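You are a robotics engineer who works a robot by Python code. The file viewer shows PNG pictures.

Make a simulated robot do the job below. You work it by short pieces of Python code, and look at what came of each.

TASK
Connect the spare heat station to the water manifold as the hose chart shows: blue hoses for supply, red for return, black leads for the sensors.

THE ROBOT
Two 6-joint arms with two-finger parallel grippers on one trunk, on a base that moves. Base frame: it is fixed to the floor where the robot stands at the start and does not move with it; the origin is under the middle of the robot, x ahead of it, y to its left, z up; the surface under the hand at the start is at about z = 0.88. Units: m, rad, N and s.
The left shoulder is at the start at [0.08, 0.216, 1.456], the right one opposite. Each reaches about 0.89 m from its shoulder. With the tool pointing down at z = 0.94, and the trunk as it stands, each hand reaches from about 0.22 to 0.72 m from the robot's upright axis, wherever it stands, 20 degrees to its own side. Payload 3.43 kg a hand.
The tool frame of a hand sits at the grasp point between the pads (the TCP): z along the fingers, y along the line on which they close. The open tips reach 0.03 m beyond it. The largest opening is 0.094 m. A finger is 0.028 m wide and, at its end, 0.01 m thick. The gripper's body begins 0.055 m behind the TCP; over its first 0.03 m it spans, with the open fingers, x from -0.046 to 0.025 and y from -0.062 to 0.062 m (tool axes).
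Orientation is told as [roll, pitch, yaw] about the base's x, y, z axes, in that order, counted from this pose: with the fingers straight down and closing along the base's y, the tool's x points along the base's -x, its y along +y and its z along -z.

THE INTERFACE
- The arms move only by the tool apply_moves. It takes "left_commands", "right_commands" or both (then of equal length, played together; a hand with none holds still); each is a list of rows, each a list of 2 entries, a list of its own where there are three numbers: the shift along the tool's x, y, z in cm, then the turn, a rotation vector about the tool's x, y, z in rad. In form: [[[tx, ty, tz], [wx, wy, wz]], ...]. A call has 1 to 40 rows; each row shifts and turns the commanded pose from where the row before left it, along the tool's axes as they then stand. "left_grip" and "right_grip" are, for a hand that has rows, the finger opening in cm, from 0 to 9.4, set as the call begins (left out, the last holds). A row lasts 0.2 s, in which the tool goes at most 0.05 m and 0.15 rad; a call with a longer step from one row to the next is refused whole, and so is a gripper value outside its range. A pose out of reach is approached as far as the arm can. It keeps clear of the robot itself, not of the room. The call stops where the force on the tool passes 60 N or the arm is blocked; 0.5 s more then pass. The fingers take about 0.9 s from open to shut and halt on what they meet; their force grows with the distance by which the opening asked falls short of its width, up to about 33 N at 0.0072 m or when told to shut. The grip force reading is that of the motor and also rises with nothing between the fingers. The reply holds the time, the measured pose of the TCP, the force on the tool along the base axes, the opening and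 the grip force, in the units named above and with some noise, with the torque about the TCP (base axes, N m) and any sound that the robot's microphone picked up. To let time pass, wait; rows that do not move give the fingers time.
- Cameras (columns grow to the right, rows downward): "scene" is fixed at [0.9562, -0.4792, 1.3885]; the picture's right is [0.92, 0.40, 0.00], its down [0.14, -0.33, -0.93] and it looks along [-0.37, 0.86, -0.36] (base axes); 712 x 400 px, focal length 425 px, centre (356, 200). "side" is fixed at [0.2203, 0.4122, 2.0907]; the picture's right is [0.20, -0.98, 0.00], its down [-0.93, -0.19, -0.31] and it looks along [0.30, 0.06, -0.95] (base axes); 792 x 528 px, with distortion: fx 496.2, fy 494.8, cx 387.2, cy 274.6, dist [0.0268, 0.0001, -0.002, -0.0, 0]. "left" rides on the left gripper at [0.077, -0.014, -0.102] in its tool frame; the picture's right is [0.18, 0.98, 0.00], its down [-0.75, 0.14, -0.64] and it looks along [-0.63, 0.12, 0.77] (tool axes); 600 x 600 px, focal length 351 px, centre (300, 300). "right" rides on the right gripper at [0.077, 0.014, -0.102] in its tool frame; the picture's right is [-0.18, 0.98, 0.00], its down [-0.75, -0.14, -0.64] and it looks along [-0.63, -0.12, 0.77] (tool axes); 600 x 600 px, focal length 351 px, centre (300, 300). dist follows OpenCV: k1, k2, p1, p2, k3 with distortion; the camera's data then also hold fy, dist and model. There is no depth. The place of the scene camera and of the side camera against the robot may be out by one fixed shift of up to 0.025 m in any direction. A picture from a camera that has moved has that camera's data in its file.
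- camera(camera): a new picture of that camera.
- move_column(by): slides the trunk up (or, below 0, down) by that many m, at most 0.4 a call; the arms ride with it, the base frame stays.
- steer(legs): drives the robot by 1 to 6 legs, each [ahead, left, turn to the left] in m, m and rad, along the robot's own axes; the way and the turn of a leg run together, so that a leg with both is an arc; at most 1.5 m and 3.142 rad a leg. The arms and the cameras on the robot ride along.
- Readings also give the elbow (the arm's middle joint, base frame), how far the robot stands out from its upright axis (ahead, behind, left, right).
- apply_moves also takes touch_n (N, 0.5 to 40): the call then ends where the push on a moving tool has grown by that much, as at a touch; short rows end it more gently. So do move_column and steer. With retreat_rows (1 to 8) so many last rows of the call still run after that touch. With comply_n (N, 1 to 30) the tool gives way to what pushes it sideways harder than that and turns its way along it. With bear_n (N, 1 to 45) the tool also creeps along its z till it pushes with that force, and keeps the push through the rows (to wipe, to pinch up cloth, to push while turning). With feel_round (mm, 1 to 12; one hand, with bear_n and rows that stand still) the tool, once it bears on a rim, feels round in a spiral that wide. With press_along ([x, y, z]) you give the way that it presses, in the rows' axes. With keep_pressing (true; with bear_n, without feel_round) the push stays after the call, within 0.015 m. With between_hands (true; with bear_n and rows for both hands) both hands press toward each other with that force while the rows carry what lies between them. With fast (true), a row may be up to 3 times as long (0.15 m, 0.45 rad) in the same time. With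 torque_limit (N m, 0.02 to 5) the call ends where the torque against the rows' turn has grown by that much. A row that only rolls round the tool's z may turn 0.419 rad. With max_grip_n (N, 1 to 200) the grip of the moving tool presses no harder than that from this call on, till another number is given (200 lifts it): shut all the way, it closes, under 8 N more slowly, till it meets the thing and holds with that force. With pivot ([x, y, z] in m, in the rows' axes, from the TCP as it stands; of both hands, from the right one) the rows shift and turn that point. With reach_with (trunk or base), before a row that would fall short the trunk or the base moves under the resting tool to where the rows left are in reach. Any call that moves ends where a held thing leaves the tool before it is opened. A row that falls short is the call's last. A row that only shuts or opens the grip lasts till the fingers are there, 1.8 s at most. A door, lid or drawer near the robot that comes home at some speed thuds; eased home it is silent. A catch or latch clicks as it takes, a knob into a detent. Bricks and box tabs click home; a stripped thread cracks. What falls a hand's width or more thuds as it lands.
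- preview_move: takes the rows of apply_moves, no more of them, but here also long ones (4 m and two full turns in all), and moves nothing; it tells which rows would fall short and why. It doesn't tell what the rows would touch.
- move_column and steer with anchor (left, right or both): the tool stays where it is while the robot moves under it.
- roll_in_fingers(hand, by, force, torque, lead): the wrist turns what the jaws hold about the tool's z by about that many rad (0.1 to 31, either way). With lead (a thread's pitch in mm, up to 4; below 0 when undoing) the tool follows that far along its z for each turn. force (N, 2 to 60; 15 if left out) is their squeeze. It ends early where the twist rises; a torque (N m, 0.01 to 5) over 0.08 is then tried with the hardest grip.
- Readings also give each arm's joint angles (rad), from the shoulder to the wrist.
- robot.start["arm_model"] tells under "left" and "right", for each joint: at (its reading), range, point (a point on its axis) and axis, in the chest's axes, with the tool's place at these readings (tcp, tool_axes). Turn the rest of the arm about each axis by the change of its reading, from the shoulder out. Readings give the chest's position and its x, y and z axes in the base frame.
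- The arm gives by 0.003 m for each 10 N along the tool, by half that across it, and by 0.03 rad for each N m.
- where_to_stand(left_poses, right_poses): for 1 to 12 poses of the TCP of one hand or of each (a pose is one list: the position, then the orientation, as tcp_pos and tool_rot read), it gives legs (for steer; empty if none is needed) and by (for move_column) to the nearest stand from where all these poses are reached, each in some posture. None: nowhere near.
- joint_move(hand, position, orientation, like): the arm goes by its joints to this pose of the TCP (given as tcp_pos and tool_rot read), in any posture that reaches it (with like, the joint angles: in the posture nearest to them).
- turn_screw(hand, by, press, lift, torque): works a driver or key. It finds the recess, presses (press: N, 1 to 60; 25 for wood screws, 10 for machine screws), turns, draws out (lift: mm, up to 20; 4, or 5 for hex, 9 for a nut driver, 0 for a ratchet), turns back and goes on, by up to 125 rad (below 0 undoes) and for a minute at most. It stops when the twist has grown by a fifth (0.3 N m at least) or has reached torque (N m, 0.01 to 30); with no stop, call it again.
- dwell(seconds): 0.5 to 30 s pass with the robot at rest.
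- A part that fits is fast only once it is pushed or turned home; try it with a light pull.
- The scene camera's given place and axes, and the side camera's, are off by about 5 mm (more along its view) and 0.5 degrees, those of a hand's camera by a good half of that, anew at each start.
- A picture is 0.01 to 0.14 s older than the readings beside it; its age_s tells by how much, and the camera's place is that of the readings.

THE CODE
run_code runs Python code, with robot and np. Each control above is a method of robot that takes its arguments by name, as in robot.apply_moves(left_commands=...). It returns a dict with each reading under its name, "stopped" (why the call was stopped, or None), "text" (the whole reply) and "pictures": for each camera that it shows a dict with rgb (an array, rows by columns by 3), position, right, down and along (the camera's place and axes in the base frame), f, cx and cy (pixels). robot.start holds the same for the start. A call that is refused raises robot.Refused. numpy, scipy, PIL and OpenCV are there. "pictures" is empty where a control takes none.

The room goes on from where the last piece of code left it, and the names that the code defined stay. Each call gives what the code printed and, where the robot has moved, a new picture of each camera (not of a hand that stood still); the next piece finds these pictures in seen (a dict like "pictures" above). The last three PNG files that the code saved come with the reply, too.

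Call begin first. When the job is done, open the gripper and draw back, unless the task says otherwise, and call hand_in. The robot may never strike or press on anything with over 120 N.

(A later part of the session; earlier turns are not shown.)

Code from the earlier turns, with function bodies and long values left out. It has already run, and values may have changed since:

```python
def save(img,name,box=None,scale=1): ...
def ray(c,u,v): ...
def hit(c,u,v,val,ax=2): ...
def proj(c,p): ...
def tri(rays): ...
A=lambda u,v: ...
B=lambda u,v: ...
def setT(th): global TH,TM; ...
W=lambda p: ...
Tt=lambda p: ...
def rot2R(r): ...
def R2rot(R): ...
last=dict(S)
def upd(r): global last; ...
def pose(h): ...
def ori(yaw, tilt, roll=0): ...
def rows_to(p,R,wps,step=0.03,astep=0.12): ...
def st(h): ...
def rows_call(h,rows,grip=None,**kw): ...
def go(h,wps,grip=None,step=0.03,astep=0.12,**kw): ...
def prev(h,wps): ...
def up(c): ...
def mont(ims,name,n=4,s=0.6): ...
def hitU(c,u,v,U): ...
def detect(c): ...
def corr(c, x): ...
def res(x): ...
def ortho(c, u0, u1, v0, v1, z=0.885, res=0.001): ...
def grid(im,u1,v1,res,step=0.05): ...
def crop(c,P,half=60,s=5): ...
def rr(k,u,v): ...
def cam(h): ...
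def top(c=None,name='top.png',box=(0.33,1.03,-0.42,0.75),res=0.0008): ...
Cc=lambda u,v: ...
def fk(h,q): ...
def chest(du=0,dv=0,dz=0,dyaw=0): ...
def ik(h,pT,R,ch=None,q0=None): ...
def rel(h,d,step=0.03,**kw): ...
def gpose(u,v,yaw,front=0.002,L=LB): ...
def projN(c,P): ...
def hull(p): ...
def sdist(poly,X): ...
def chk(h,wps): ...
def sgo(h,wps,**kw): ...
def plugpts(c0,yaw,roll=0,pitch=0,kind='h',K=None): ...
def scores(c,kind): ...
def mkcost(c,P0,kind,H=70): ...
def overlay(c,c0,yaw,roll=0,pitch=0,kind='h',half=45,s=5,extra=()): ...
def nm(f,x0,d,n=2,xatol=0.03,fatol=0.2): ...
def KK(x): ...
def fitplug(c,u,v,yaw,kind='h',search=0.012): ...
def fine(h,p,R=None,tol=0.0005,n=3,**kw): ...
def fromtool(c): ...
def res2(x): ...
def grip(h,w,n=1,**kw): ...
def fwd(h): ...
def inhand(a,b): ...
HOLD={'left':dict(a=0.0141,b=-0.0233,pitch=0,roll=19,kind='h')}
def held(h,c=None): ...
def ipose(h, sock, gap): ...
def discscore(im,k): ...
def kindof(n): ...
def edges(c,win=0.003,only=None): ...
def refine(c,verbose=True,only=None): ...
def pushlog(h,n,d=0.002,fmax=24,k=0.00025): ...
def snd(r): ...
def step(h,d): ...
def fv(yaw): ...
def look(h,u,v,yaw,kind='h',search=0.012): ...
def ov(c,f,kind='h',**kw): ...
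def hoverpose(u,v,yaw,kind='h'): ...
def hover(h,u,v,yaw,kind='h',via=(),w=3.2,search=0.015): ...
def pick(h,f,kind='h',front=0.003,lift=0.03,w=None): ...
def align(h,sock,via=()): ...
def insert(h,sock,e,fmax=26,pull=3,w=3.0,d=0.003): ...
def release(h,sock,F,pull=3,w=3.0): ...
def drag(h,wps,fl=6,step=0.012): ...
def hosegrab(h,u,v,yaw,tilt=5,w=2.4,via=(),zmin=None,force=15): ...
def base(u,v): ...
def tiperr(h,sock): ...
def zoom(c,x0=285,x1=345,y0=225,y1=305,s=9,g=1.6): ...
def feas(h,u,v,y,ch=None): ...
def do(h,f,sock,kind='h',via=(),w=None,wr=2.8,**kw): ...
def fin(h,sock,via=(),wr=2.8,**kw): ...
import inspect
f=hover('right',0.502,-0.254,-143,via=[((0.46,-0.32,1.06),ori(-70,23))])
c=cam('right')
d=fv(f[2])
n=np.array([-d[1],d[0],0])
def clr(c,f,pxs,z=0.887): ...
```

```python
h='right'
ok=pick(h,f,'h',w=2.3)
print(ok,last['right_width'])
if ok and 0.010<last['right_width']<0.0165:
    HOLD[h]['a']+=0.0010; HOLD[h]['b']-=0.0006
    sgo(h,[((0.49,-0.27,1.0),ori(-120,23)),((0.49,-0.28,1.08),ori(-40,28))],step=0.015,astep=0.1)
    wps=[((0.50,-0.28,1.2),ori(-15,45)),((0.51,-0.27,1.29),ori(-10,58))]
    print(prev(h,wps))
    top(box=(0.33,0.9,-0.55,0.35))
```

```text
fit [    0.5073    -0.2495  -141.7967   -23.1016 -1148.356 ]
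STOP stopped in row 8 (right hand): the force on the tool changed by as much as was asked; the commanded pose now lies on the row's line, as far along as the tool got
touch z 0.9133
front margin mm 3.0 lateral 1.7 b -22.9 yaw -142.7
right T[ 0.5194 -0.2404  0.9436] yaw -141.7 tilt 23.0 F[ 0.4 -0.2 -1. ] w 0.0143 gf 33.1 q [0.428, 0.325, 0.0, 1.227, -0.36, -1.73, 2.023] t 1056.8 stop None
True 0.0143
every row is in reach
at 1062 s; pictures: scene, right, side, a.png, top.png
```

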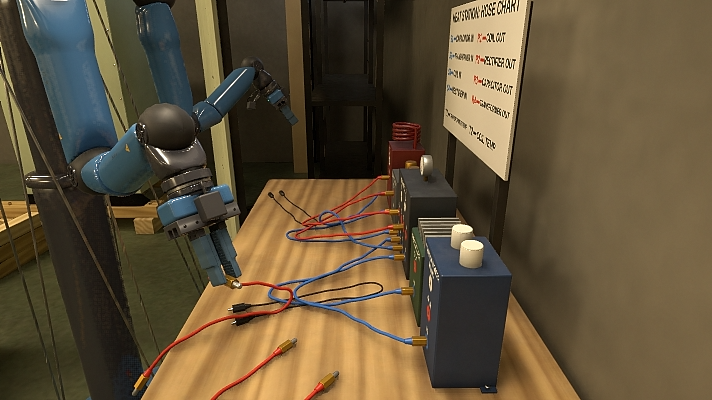

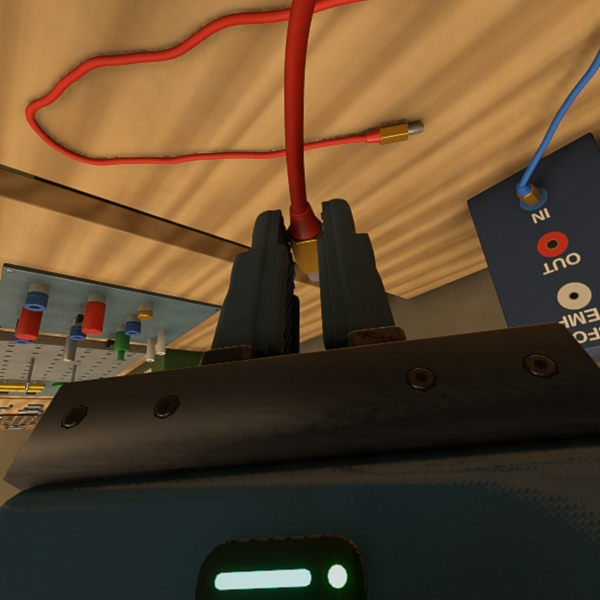

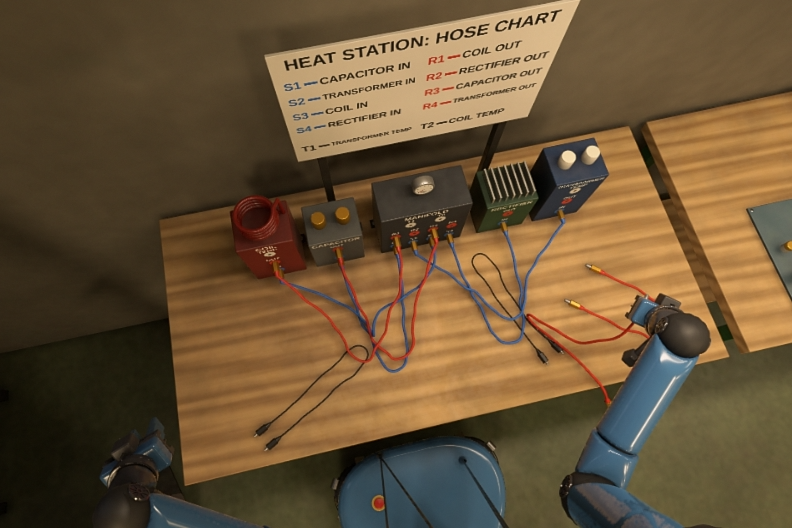

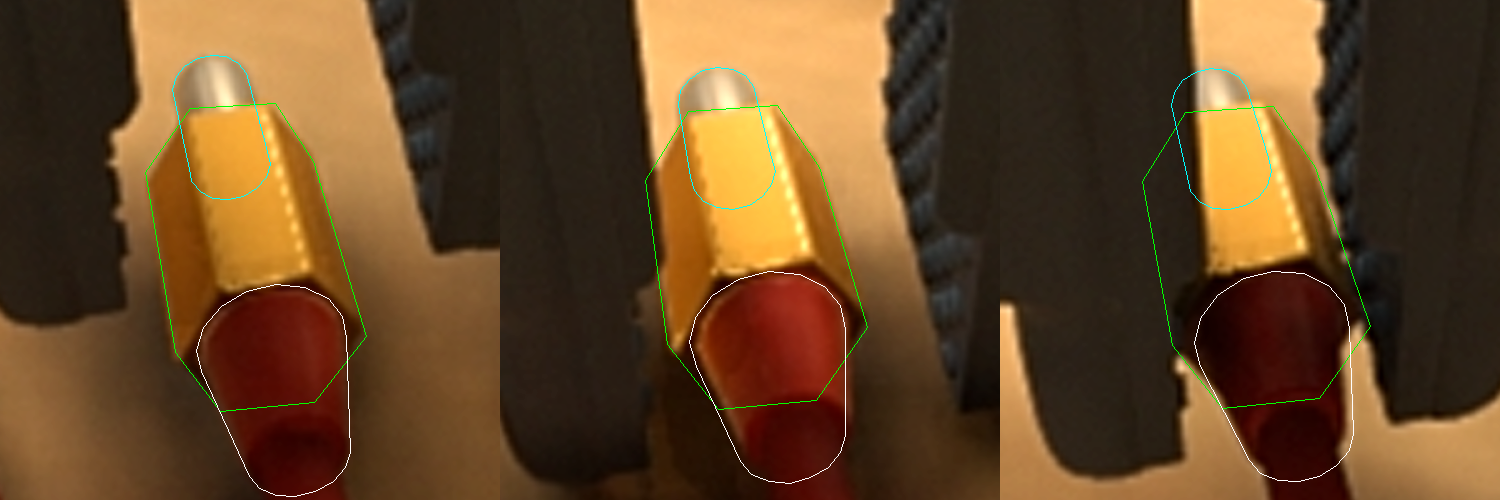

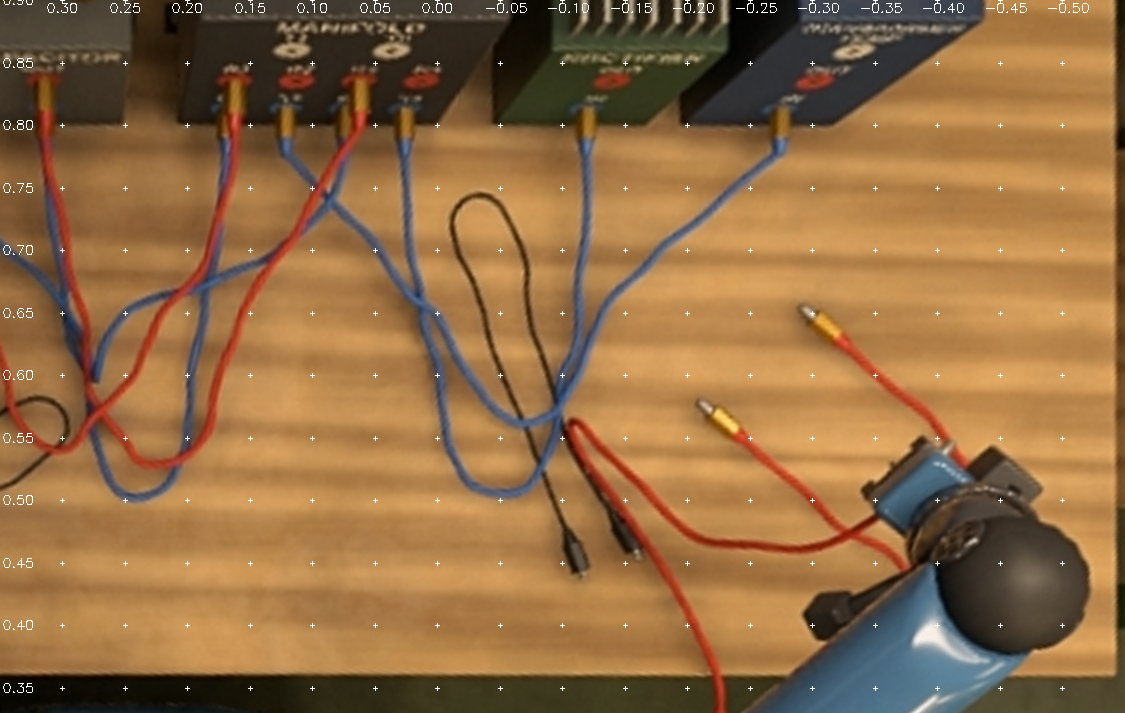

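```python
wps=[((0.54,-0.29,1.18),ori(-20,42)),((0.60,-0.30,1.29),ori(-10,55))]
print(prev(h,wps))
print(drag(h,wps,fl=5)); st(h)
top(box=(0.28,0.9,-0.55,0.35))
```

```text
every row is in reach
True
right T[ 0.5996 -0.3005  1.2908] yaw -10.1 tilt 55.1 F[-0.3  0.1 -2.1] w 0.0143 gf 32.3 q [0.778, 0.361, 0.0, 2.11, 0.482, -1.599, -0.363] t 1068.6 stop None
at 1069 s; pictures: scene, right, side, top.png
```

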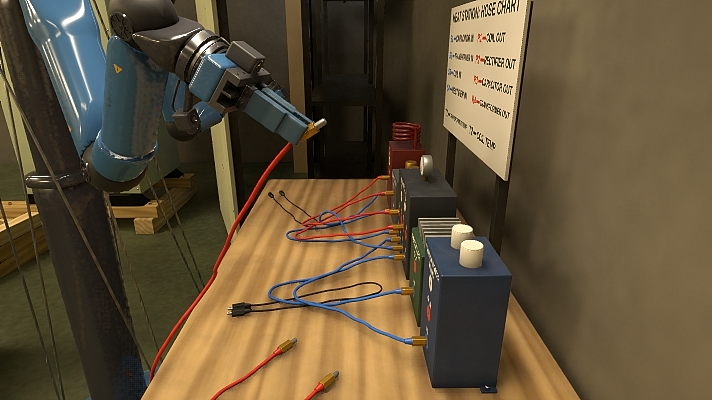

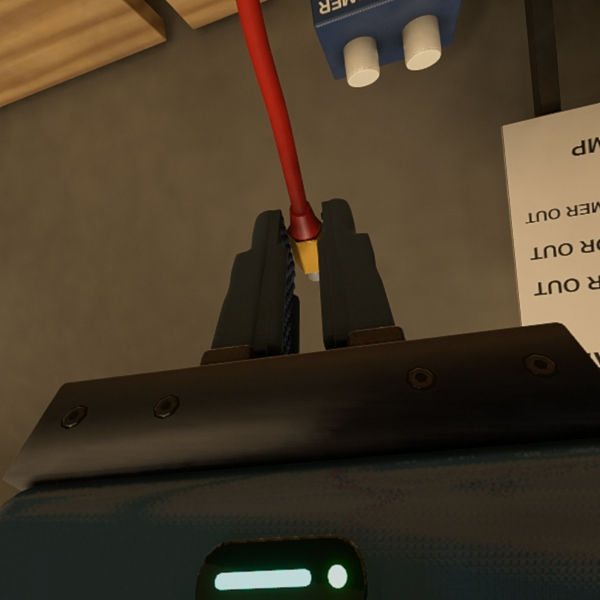

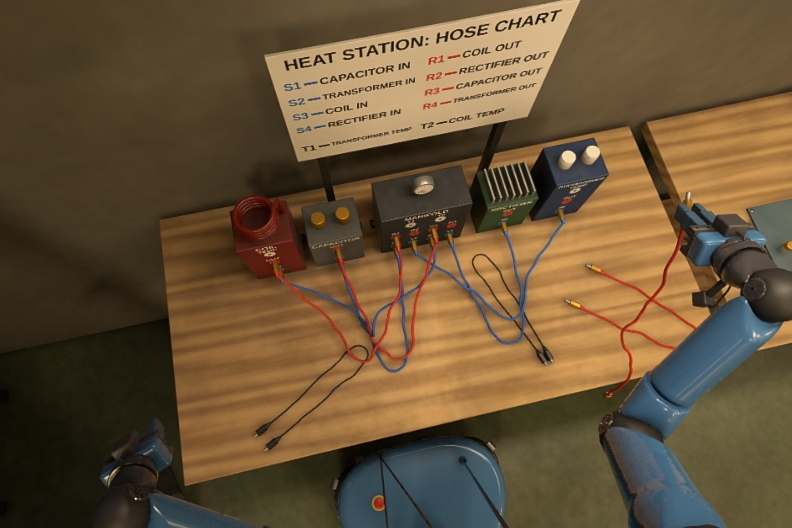

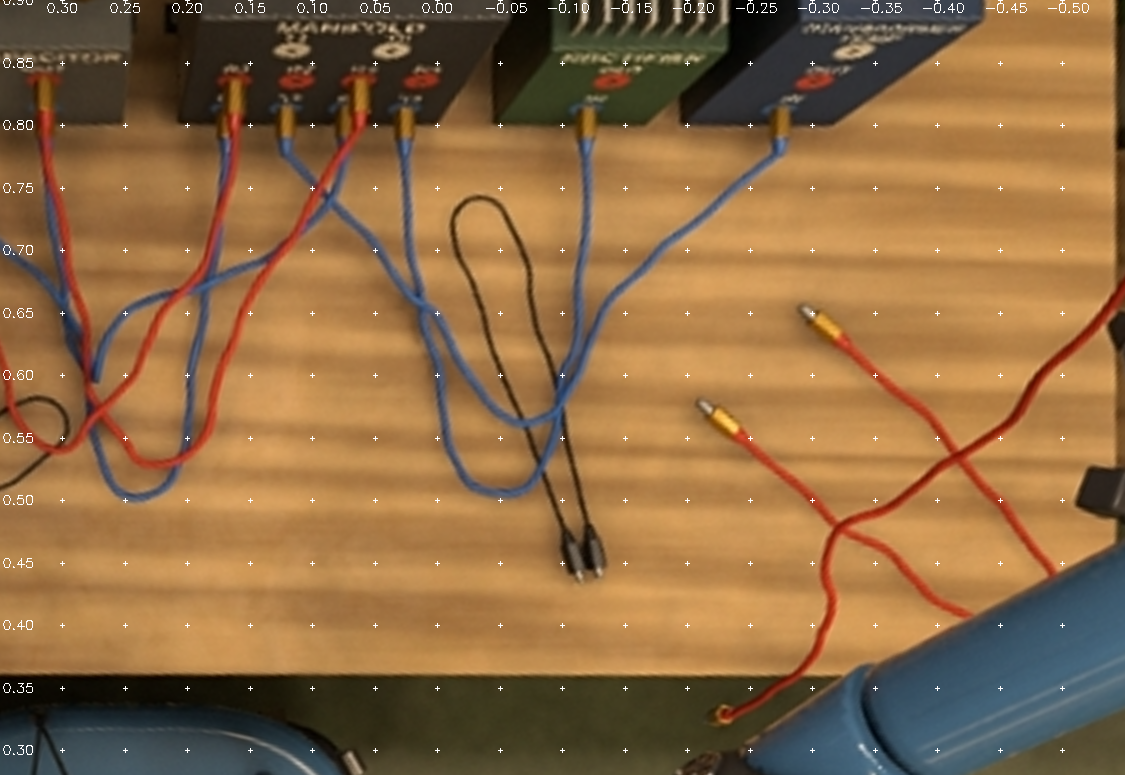

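```python
wps=[((0.63,-0.26,1.38),ori(-5,66)),((0.66,-0.22,1.42),ori(0,70))]
t=prev(h,wps); print(t)
if 'every row' in t:
    print(drag(h,wps,fl=6,step=0.008)); st(h)
top(box=(0.28,0.9,-0.55,0.35))
```

```text
every row is in reach
True
right T[ 0.6601 -0.2202  1.4178] yaw -0.1 tilt 70.0 F[-0.1 -0.9 -0.9] w 0.0143 gf 33.2 q [0.621, 0.538, 0.0, 2.18, 0.578, -1.567, -0.237] t 1079.3 stop None
at 1080 s; pictures: scene, right, side, top.png
```

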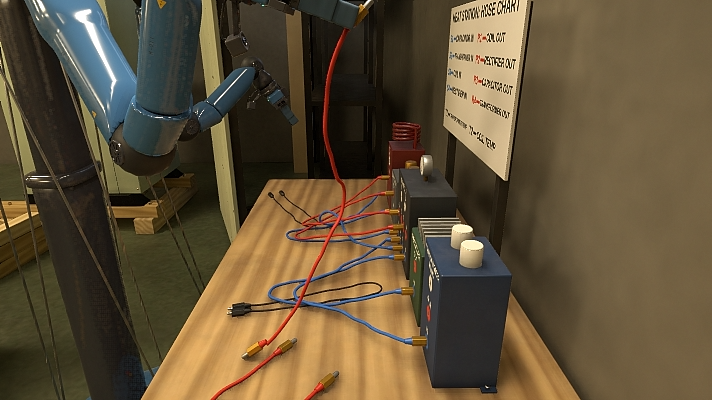

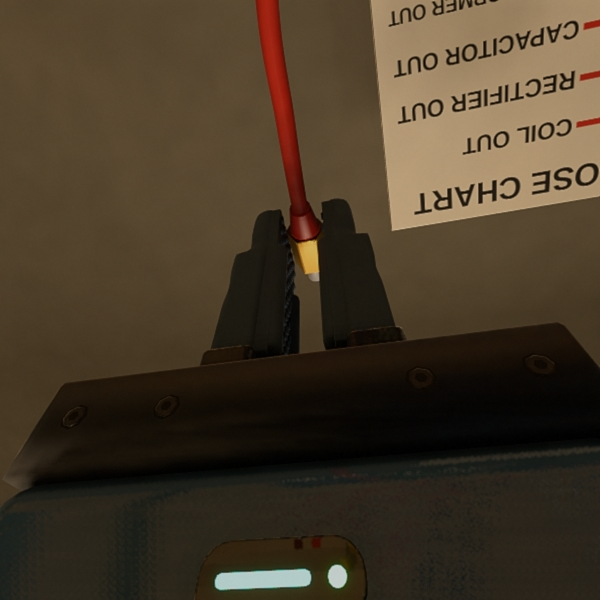

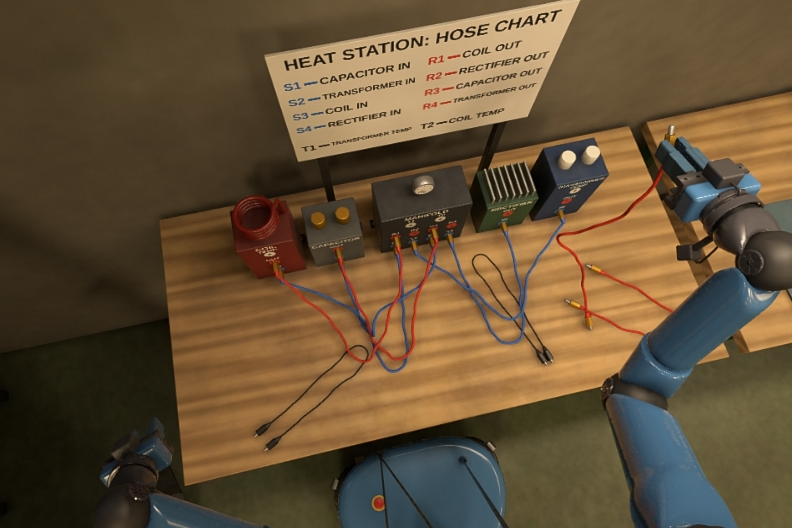

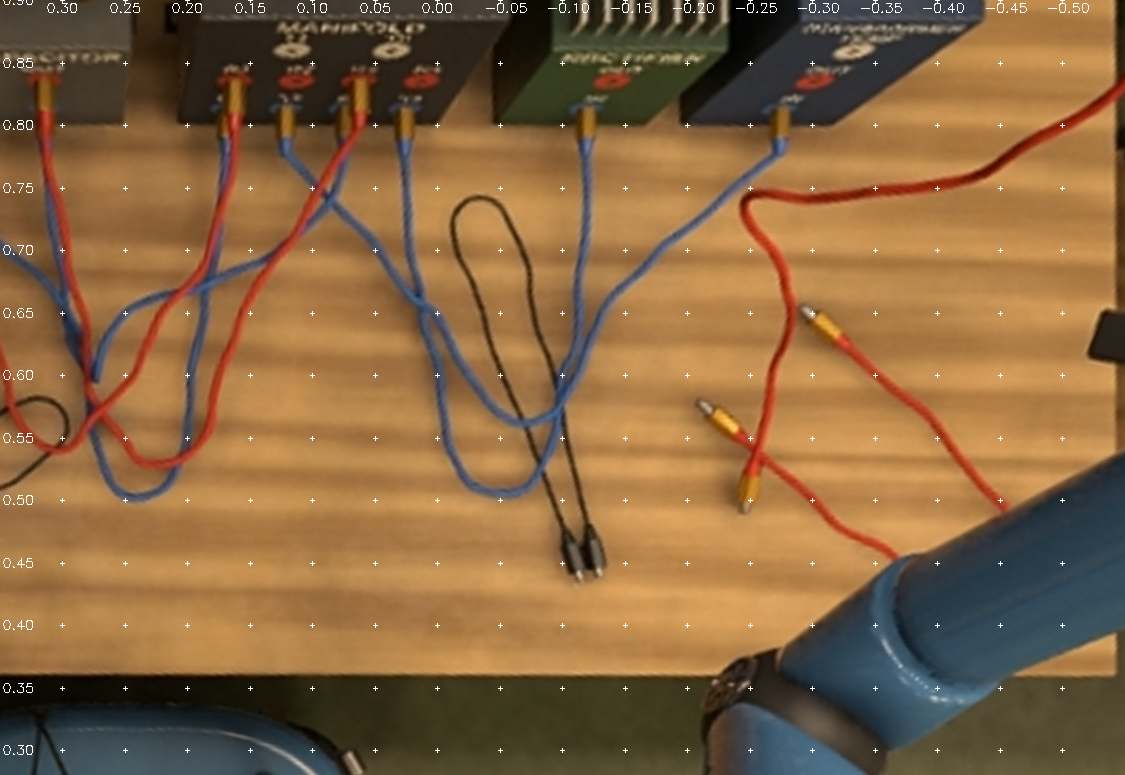

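```python
wps=[((0.56,-0.10,1.38),ori(0,66)),((0.53,0.06,1.33),ori(5,62))]
t=prev(h,wps); print(t)
if 'every row' in t:
    print(drag(h,wps,fl=6,step=0.012)); st(h)
top(box=(0.28,0.9,-0.55,0.35))
```

```text
right hand would fall short: row 1, 2 (row 1: joint 3 at its end (1 is at the shoulder); short by 0.031 m and 0.017 rad; no clear posture reaches the last pose from here; it does with the base -0.071 m ahead and 0.071 to the left; it does with the tool turned by [-0.209, -0.122, -0.454] rad about the base axes; with reach_with the robot looks for a place from which the rows are in reach)
at 1081 s; pictures: scene, side, top.png
```

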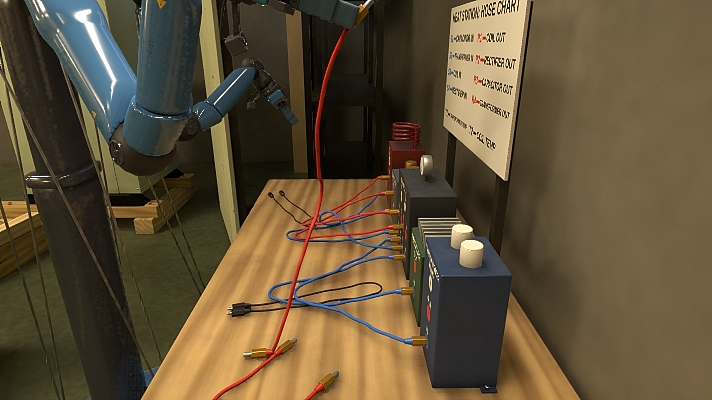

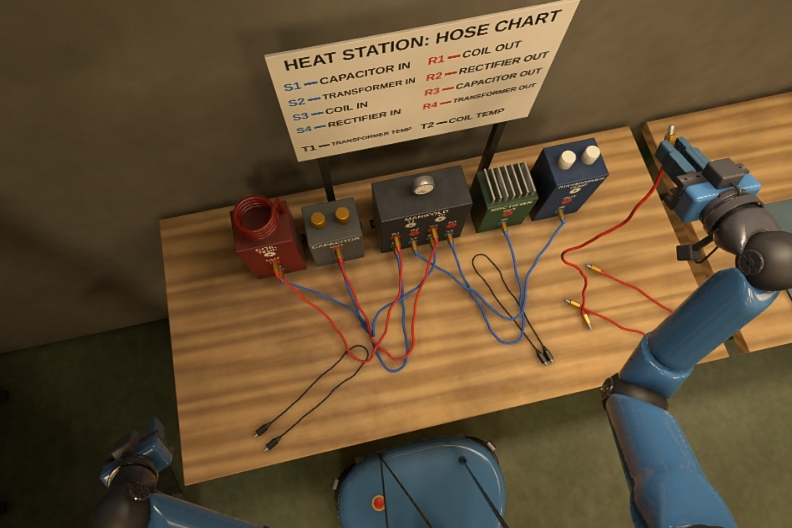

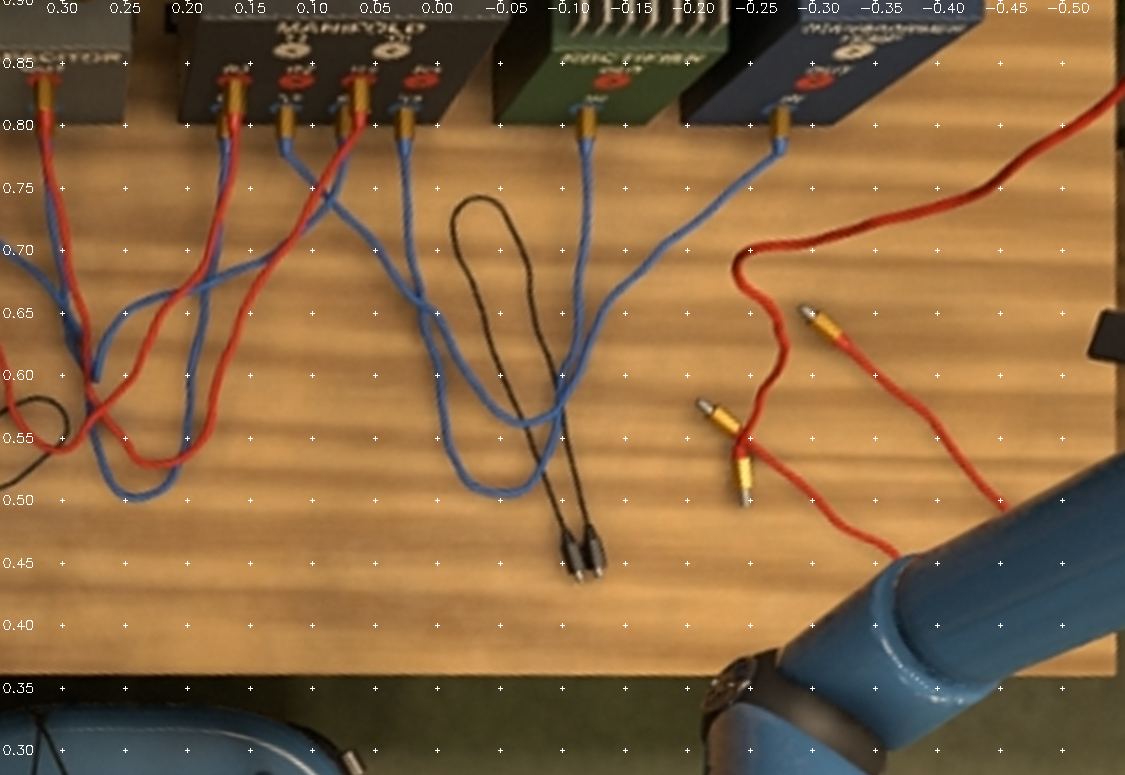

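```python
for wps in [[((0.63,-0.10,1.37),ori(0,55)),((0.59,0.09,1.30),ori(15,48))],[((0.66,-0.10,1.37),ori(0,60)),((0.62,0.10,1.30),ori(15,52))]]:
    t=prev(h,wps); print(t[:200])
    if 'every row' in t:
        print(drag(h,wps,fl=6,step=0.012)); st(h); break
upd(robot.dwell(seconds=1.5))
top(box=(0.28,0.9,-0.55,0.35))
```

```text
every row is in reach
True
right T[0.5864 0.0908 1.3   ] yaw 15.4 tilt 48.1 F[ 0.4  0.2 -0.6] w 0.0143 gf 32.8 q [-0.162, 0.239, 0.0, 2.475, 0.08, -1.876, -0.044] t 1090.0 stop None
at 1092 s; pictures: scene, right, side, top.png
```

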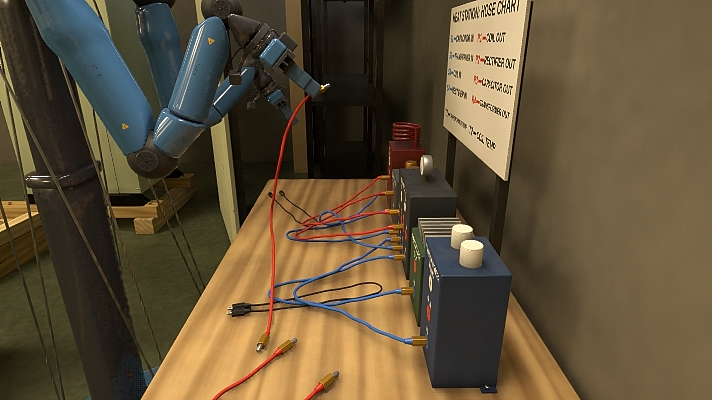

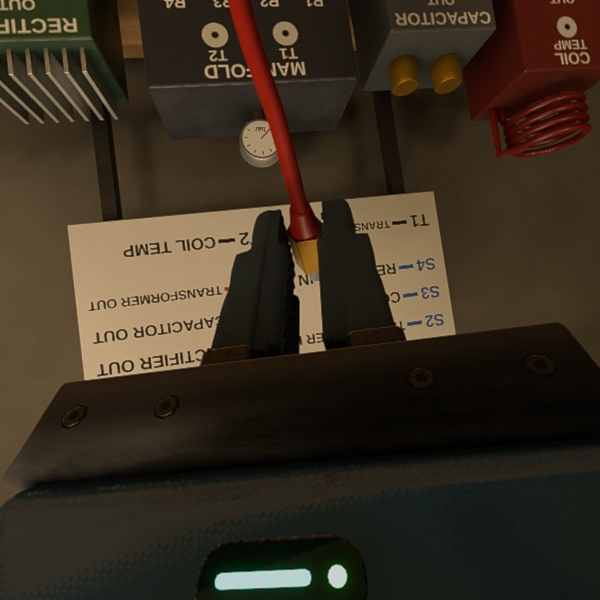

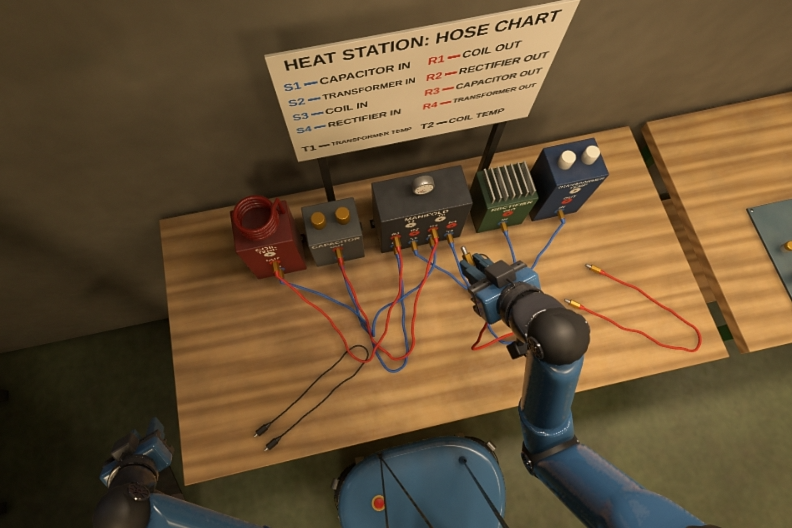

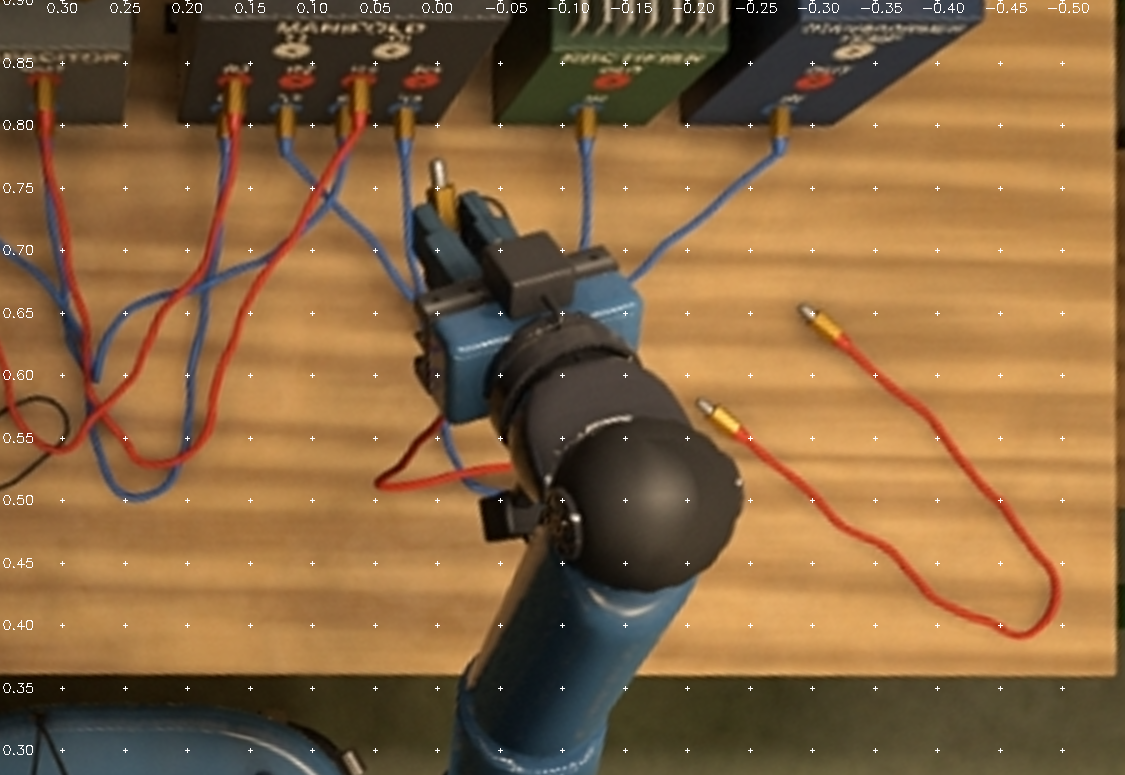

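```python
ok=fin(h,'R2',via=[((0.65,0.11,1.17),ori(5,35)),((0.70,0.1265,1.06),ori(0,23))])
print(ok)
```

```text
right T[0.7437 0.1241 1.0013] yaw -0.1 tilt 22.7 F[ 0.3 -0.3 -0.1] w 0.0143 gf 32.9 q [-0.237, 0.489, 0.0, 1.154, -0.101, -1.258, 0.253] t 1097.1 stop None
refine [-0.12 -0.59  0.53] [-0.37 -0.77  0.56  0.07] {'S1': 29, 'R1': 31, 'R2': 16, 'S3': 5, 'S4': 25, 'R4': 46} rms 0.41
tip-socket mm [-18.31  -2.07   0.48] yaw -0.2 pitch -0.3 True
refine [-0.8  -1.58  0.44] [-0.25 -1.52  0.3   0.07] {'S1': 23, 'R1': 31, 'S2': 7, 'R2': 14, 'S3': 19, 'R3': 9, 'S4': 23, 'R4': 47} rms 0.56
tip-socket mm [-4.12 -0.5   0.12] yaw -0.2 pitch -0.3 True
[0.7594 0.1279 1.0006] [ 0.1  0.1 -0.5] [-0.01  0.   -0.03] 0.0143 []
  depth 0.1 [-1.7  0.8  0.7] []
  depth 3.2 [-4.4  0.   0.5] []
  depth 5.7 [-4.5  0.5  1.1] []
  depth 6.2 [-6.8  0.4  0.1] []
  depth 8.4 [-10.5  -0.1   1.2] []
  depth 9.3 [-14.5   0.2   1.3] []
  depth 12.8 [-13.7   0.1  -0.7] ['heard: snap']
[0.7733 0.1266 1.0011] [-0.8 -1.7 -1.4] [-0.06  0.11 -0.03] 0.0143 []
[0.7732 0.1265 1.0011] [ 2.9 -1.1 -1.7] [-0.   -0.03 -0.02] 0.0143 []
[0.7726 0.126  1.0003] [ 6.3 -0.8 -2.2] [-0.   -0.1  -0.04] 0.0143 []
pull [ 6.3 -0.8 -2.2] moved mm -1.1
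[0.7728 0.126  1.0007] [ 1.9 -0.4 -3.5] [0.   0.01 0.  ] 0.0143 []
['capI', 'S1', 'recI', 'S4', 'S2', 'trI', 'coilI', 'S3', 'capO', 'R3', 'R1', 'coilO', 'R2']
True
at 1115 s; pictures: scene, right, side, b.png, c.png
```

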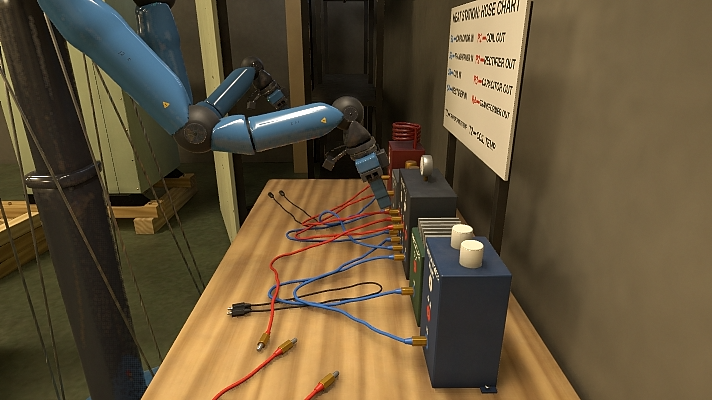

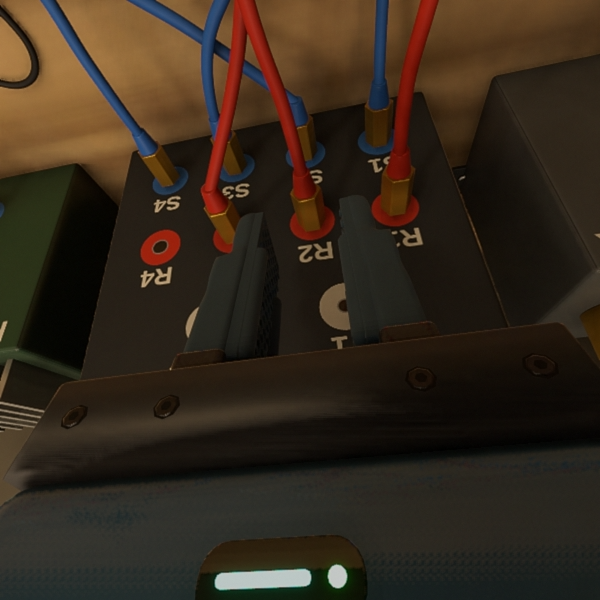

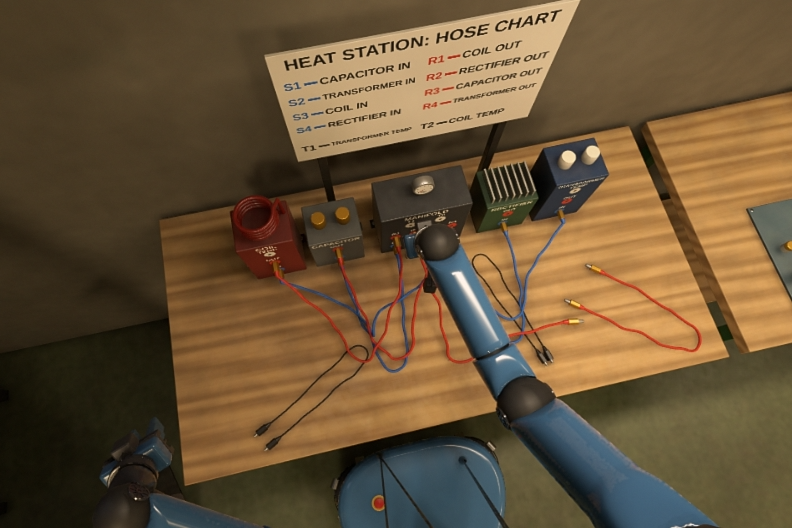

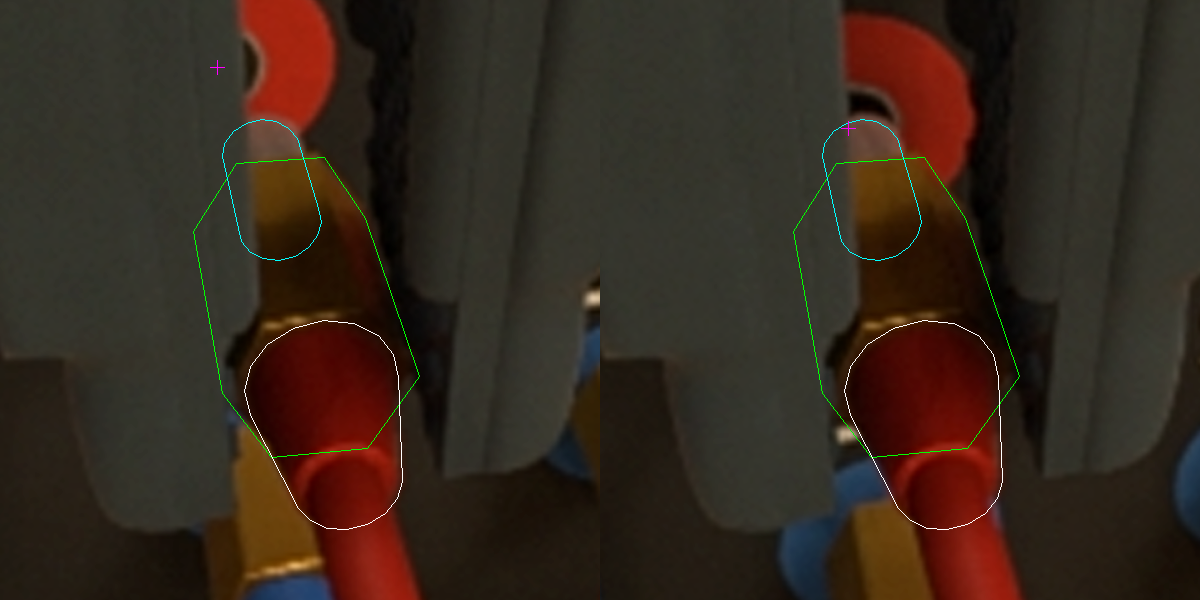

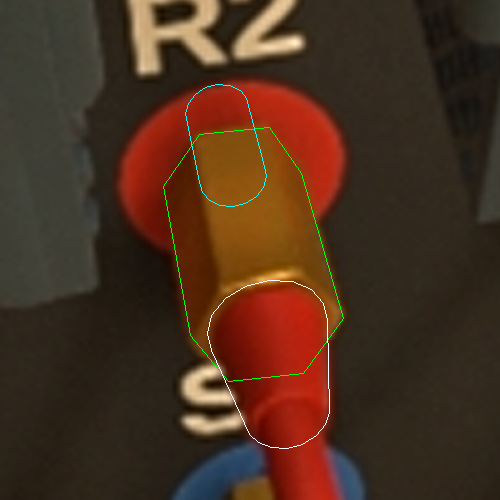

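```python
c=cam('side'); a=Tt(hit(c,569,321.5,0.89)); b=Tt(hit(c,583,320.5,0.89)); m=Tt(hit(c,574.5,321,0.89)); yw=np.degrees(np.arctan2(*(b-a)[[1,0]])); print(m,yw)
f=hover(h,m[0],m[1],yw,via=[((0.68,0.10,1.08),ori(0,23)),((0.55,-0.15,1.05),ori(-70,23))])
```

```text
[ 0.5217 -0.2139  0.89  ] -98.6386560287795
right T[ 0.5279 -0.1762  0.9611] yaw -99.0 tilt 22.7 F[ 0.2  0.1 -0.2] w 0.0315 gf 0.0 q [0.257, 0.112, 0.0, 1.571, -0.396, -1.635, 1.435] t 1119.6 stop None
fit [   0.5237   -0.2085  -99.8099  -23.5135 -848.824 ]
at 1120 s; pictures: scene, right, side, a.png
```

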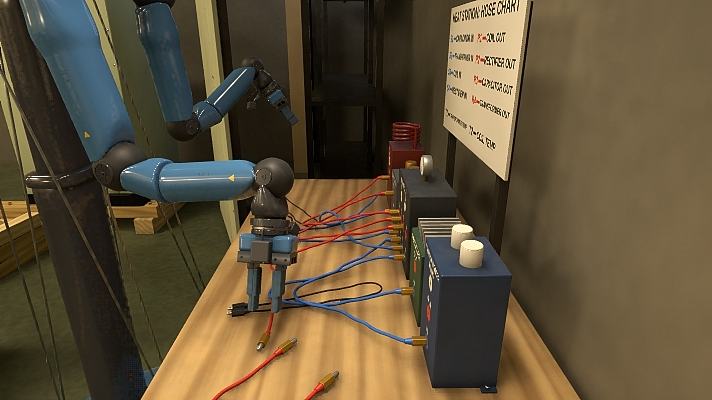

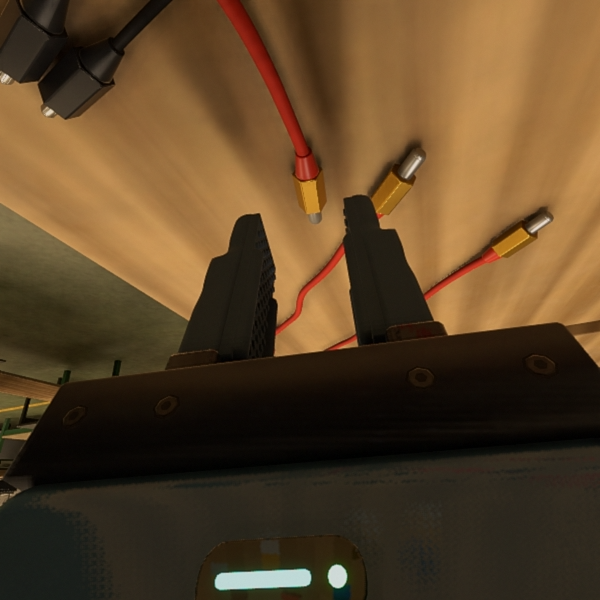

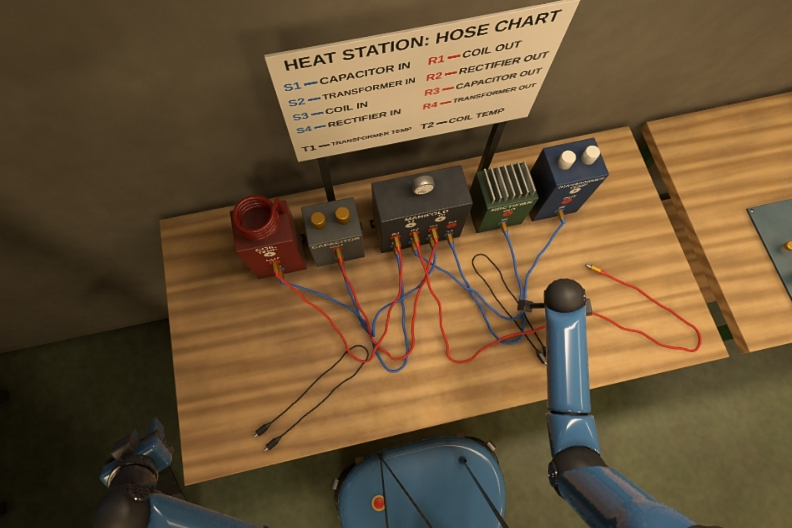

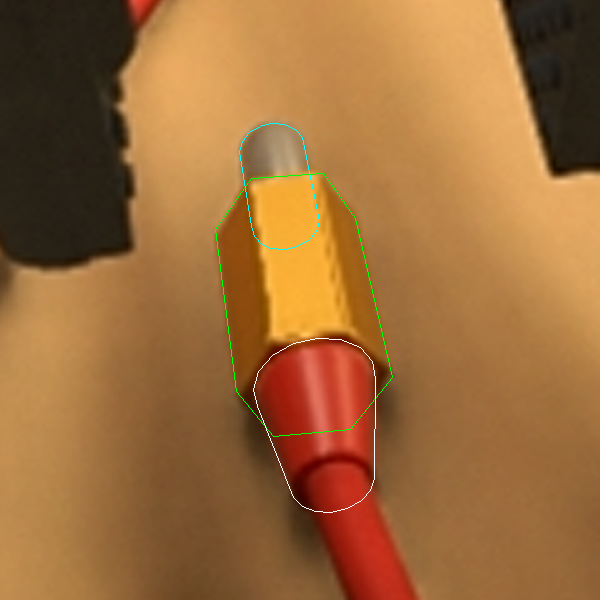

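```python
clr(cam(h),f,[(378,205),(390,190),(360,232)],0.89)
ok=do(h,f,'recO',via=[((0.56,-0.19,0.99),ori(-65,23)),((0.66,-0.13,1.03),ori(-10,23))],w=2.6)
print(ok)
```

```text
(378, 205) [ 0.556 -0.236  0.89 ] along 21 lat 37
(390, 190) [ 0.564 -0.227  0.89 ] along 11 lat 43
(360, 232) [ 0.542 -0.256  0.89 ] along 44 lat 26
fit [    0.5241    -0.2073  -100.5794   -18.4417 -1171.0062]
STOP stopped in row 9 (right hand): the force on the tool changed by as much as was asked; the commanded pose now lies on the row's line, as far along as the tool got
touch z 0.913
front margin mm 3.8 lateral 0.6 b -22.9 yaw -100.2
right T[ 0.5273 -0.1925  0.9435] yaw -100.6 tilt 22.9 F[ 0.8 -0.1  0. ] w 0.0144 gf 33.4 q [0.295, 0.127, 0.0, 1.494, -0.396, -1.574, 1.45] t 1127.7 stop None
right T[ 0.7417 -0.1052  1.0009] yaw -0.2 tilt 22.9 F[ 0.  -0.4 -0.1] w 0.0144 gf 33.3 q [0.211, 0.475, 0.0, 1.171, 0.087, -1.255, -0.22] t 1132.6 stop None
refine [-0.76 -0.19  1.86] [-0.33 -0.04  0.9   0.07] {'S4': 31, 'R4': 17, 'recO': 16, 'trI': 21, 'trO': 46} rms 0.61
tip-socket mm [-18.01   1.01  -0.57] yaw -0.2 pitch -0.0 True
refine [-0.66 -1.74 -0.29] [ 0.25 -0.87  0.24  0.09] {'S4': 25, 'recI': 13, 'recO': 17, 'trI': 20, 'trO': 46} rms 0.42
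tip-socket mm [-5.12  0.14  0.78] yaw -0.2 pitch -0.1 True
[ 0.7586 -0.1061  1.0016] [ 0.4 -0.1 -0.5] [-0.   -0.03 -0.02] 0.0144 []
  depth -0.9 [-0.1  0.4 -0.1] []
  depth 1.1 [-1.7  1.9  0.7] []
  depth 3.4 [-4.3  1.2  1.1] []
  depth 5.8 [-4.8  0.6 -0.9] []
  depth 7.7 [-8.4  0.9 -1.1] []
  depth 8.9 [-12.    0.9   0.5] []
  depth 13.9 [-11.    1.2  -0. ] ['heard: snap']
[ 0.7745 -0.1063  1.0007] [-0.8  0.4 -1. ] [ 0.06  0.05 -0.04] 0.0144 []
[ 0.7744 -0.1063  1.0006] [ 3.1  0.  -1.9] [ 0.01 -0.01  0.02] 0.0144 []
pull [ 3.1  0.  -1.9] moved mm -0.3
[ 0.7744 -0.1063  1.0007] [ 1.6  0.4 -1.7] [ 0.04 -0.02  0.02] 0.0144 []
['capI', 'S1', 'recI', 'S4', 'S2', 'trI', 'coilI', 'S3', 'capO', 'R3', 'R1', 'coilO', 'R2', 'recO']
True
at 1150 s; pictures: scene, right, side, a.png, b.png, c.png
```

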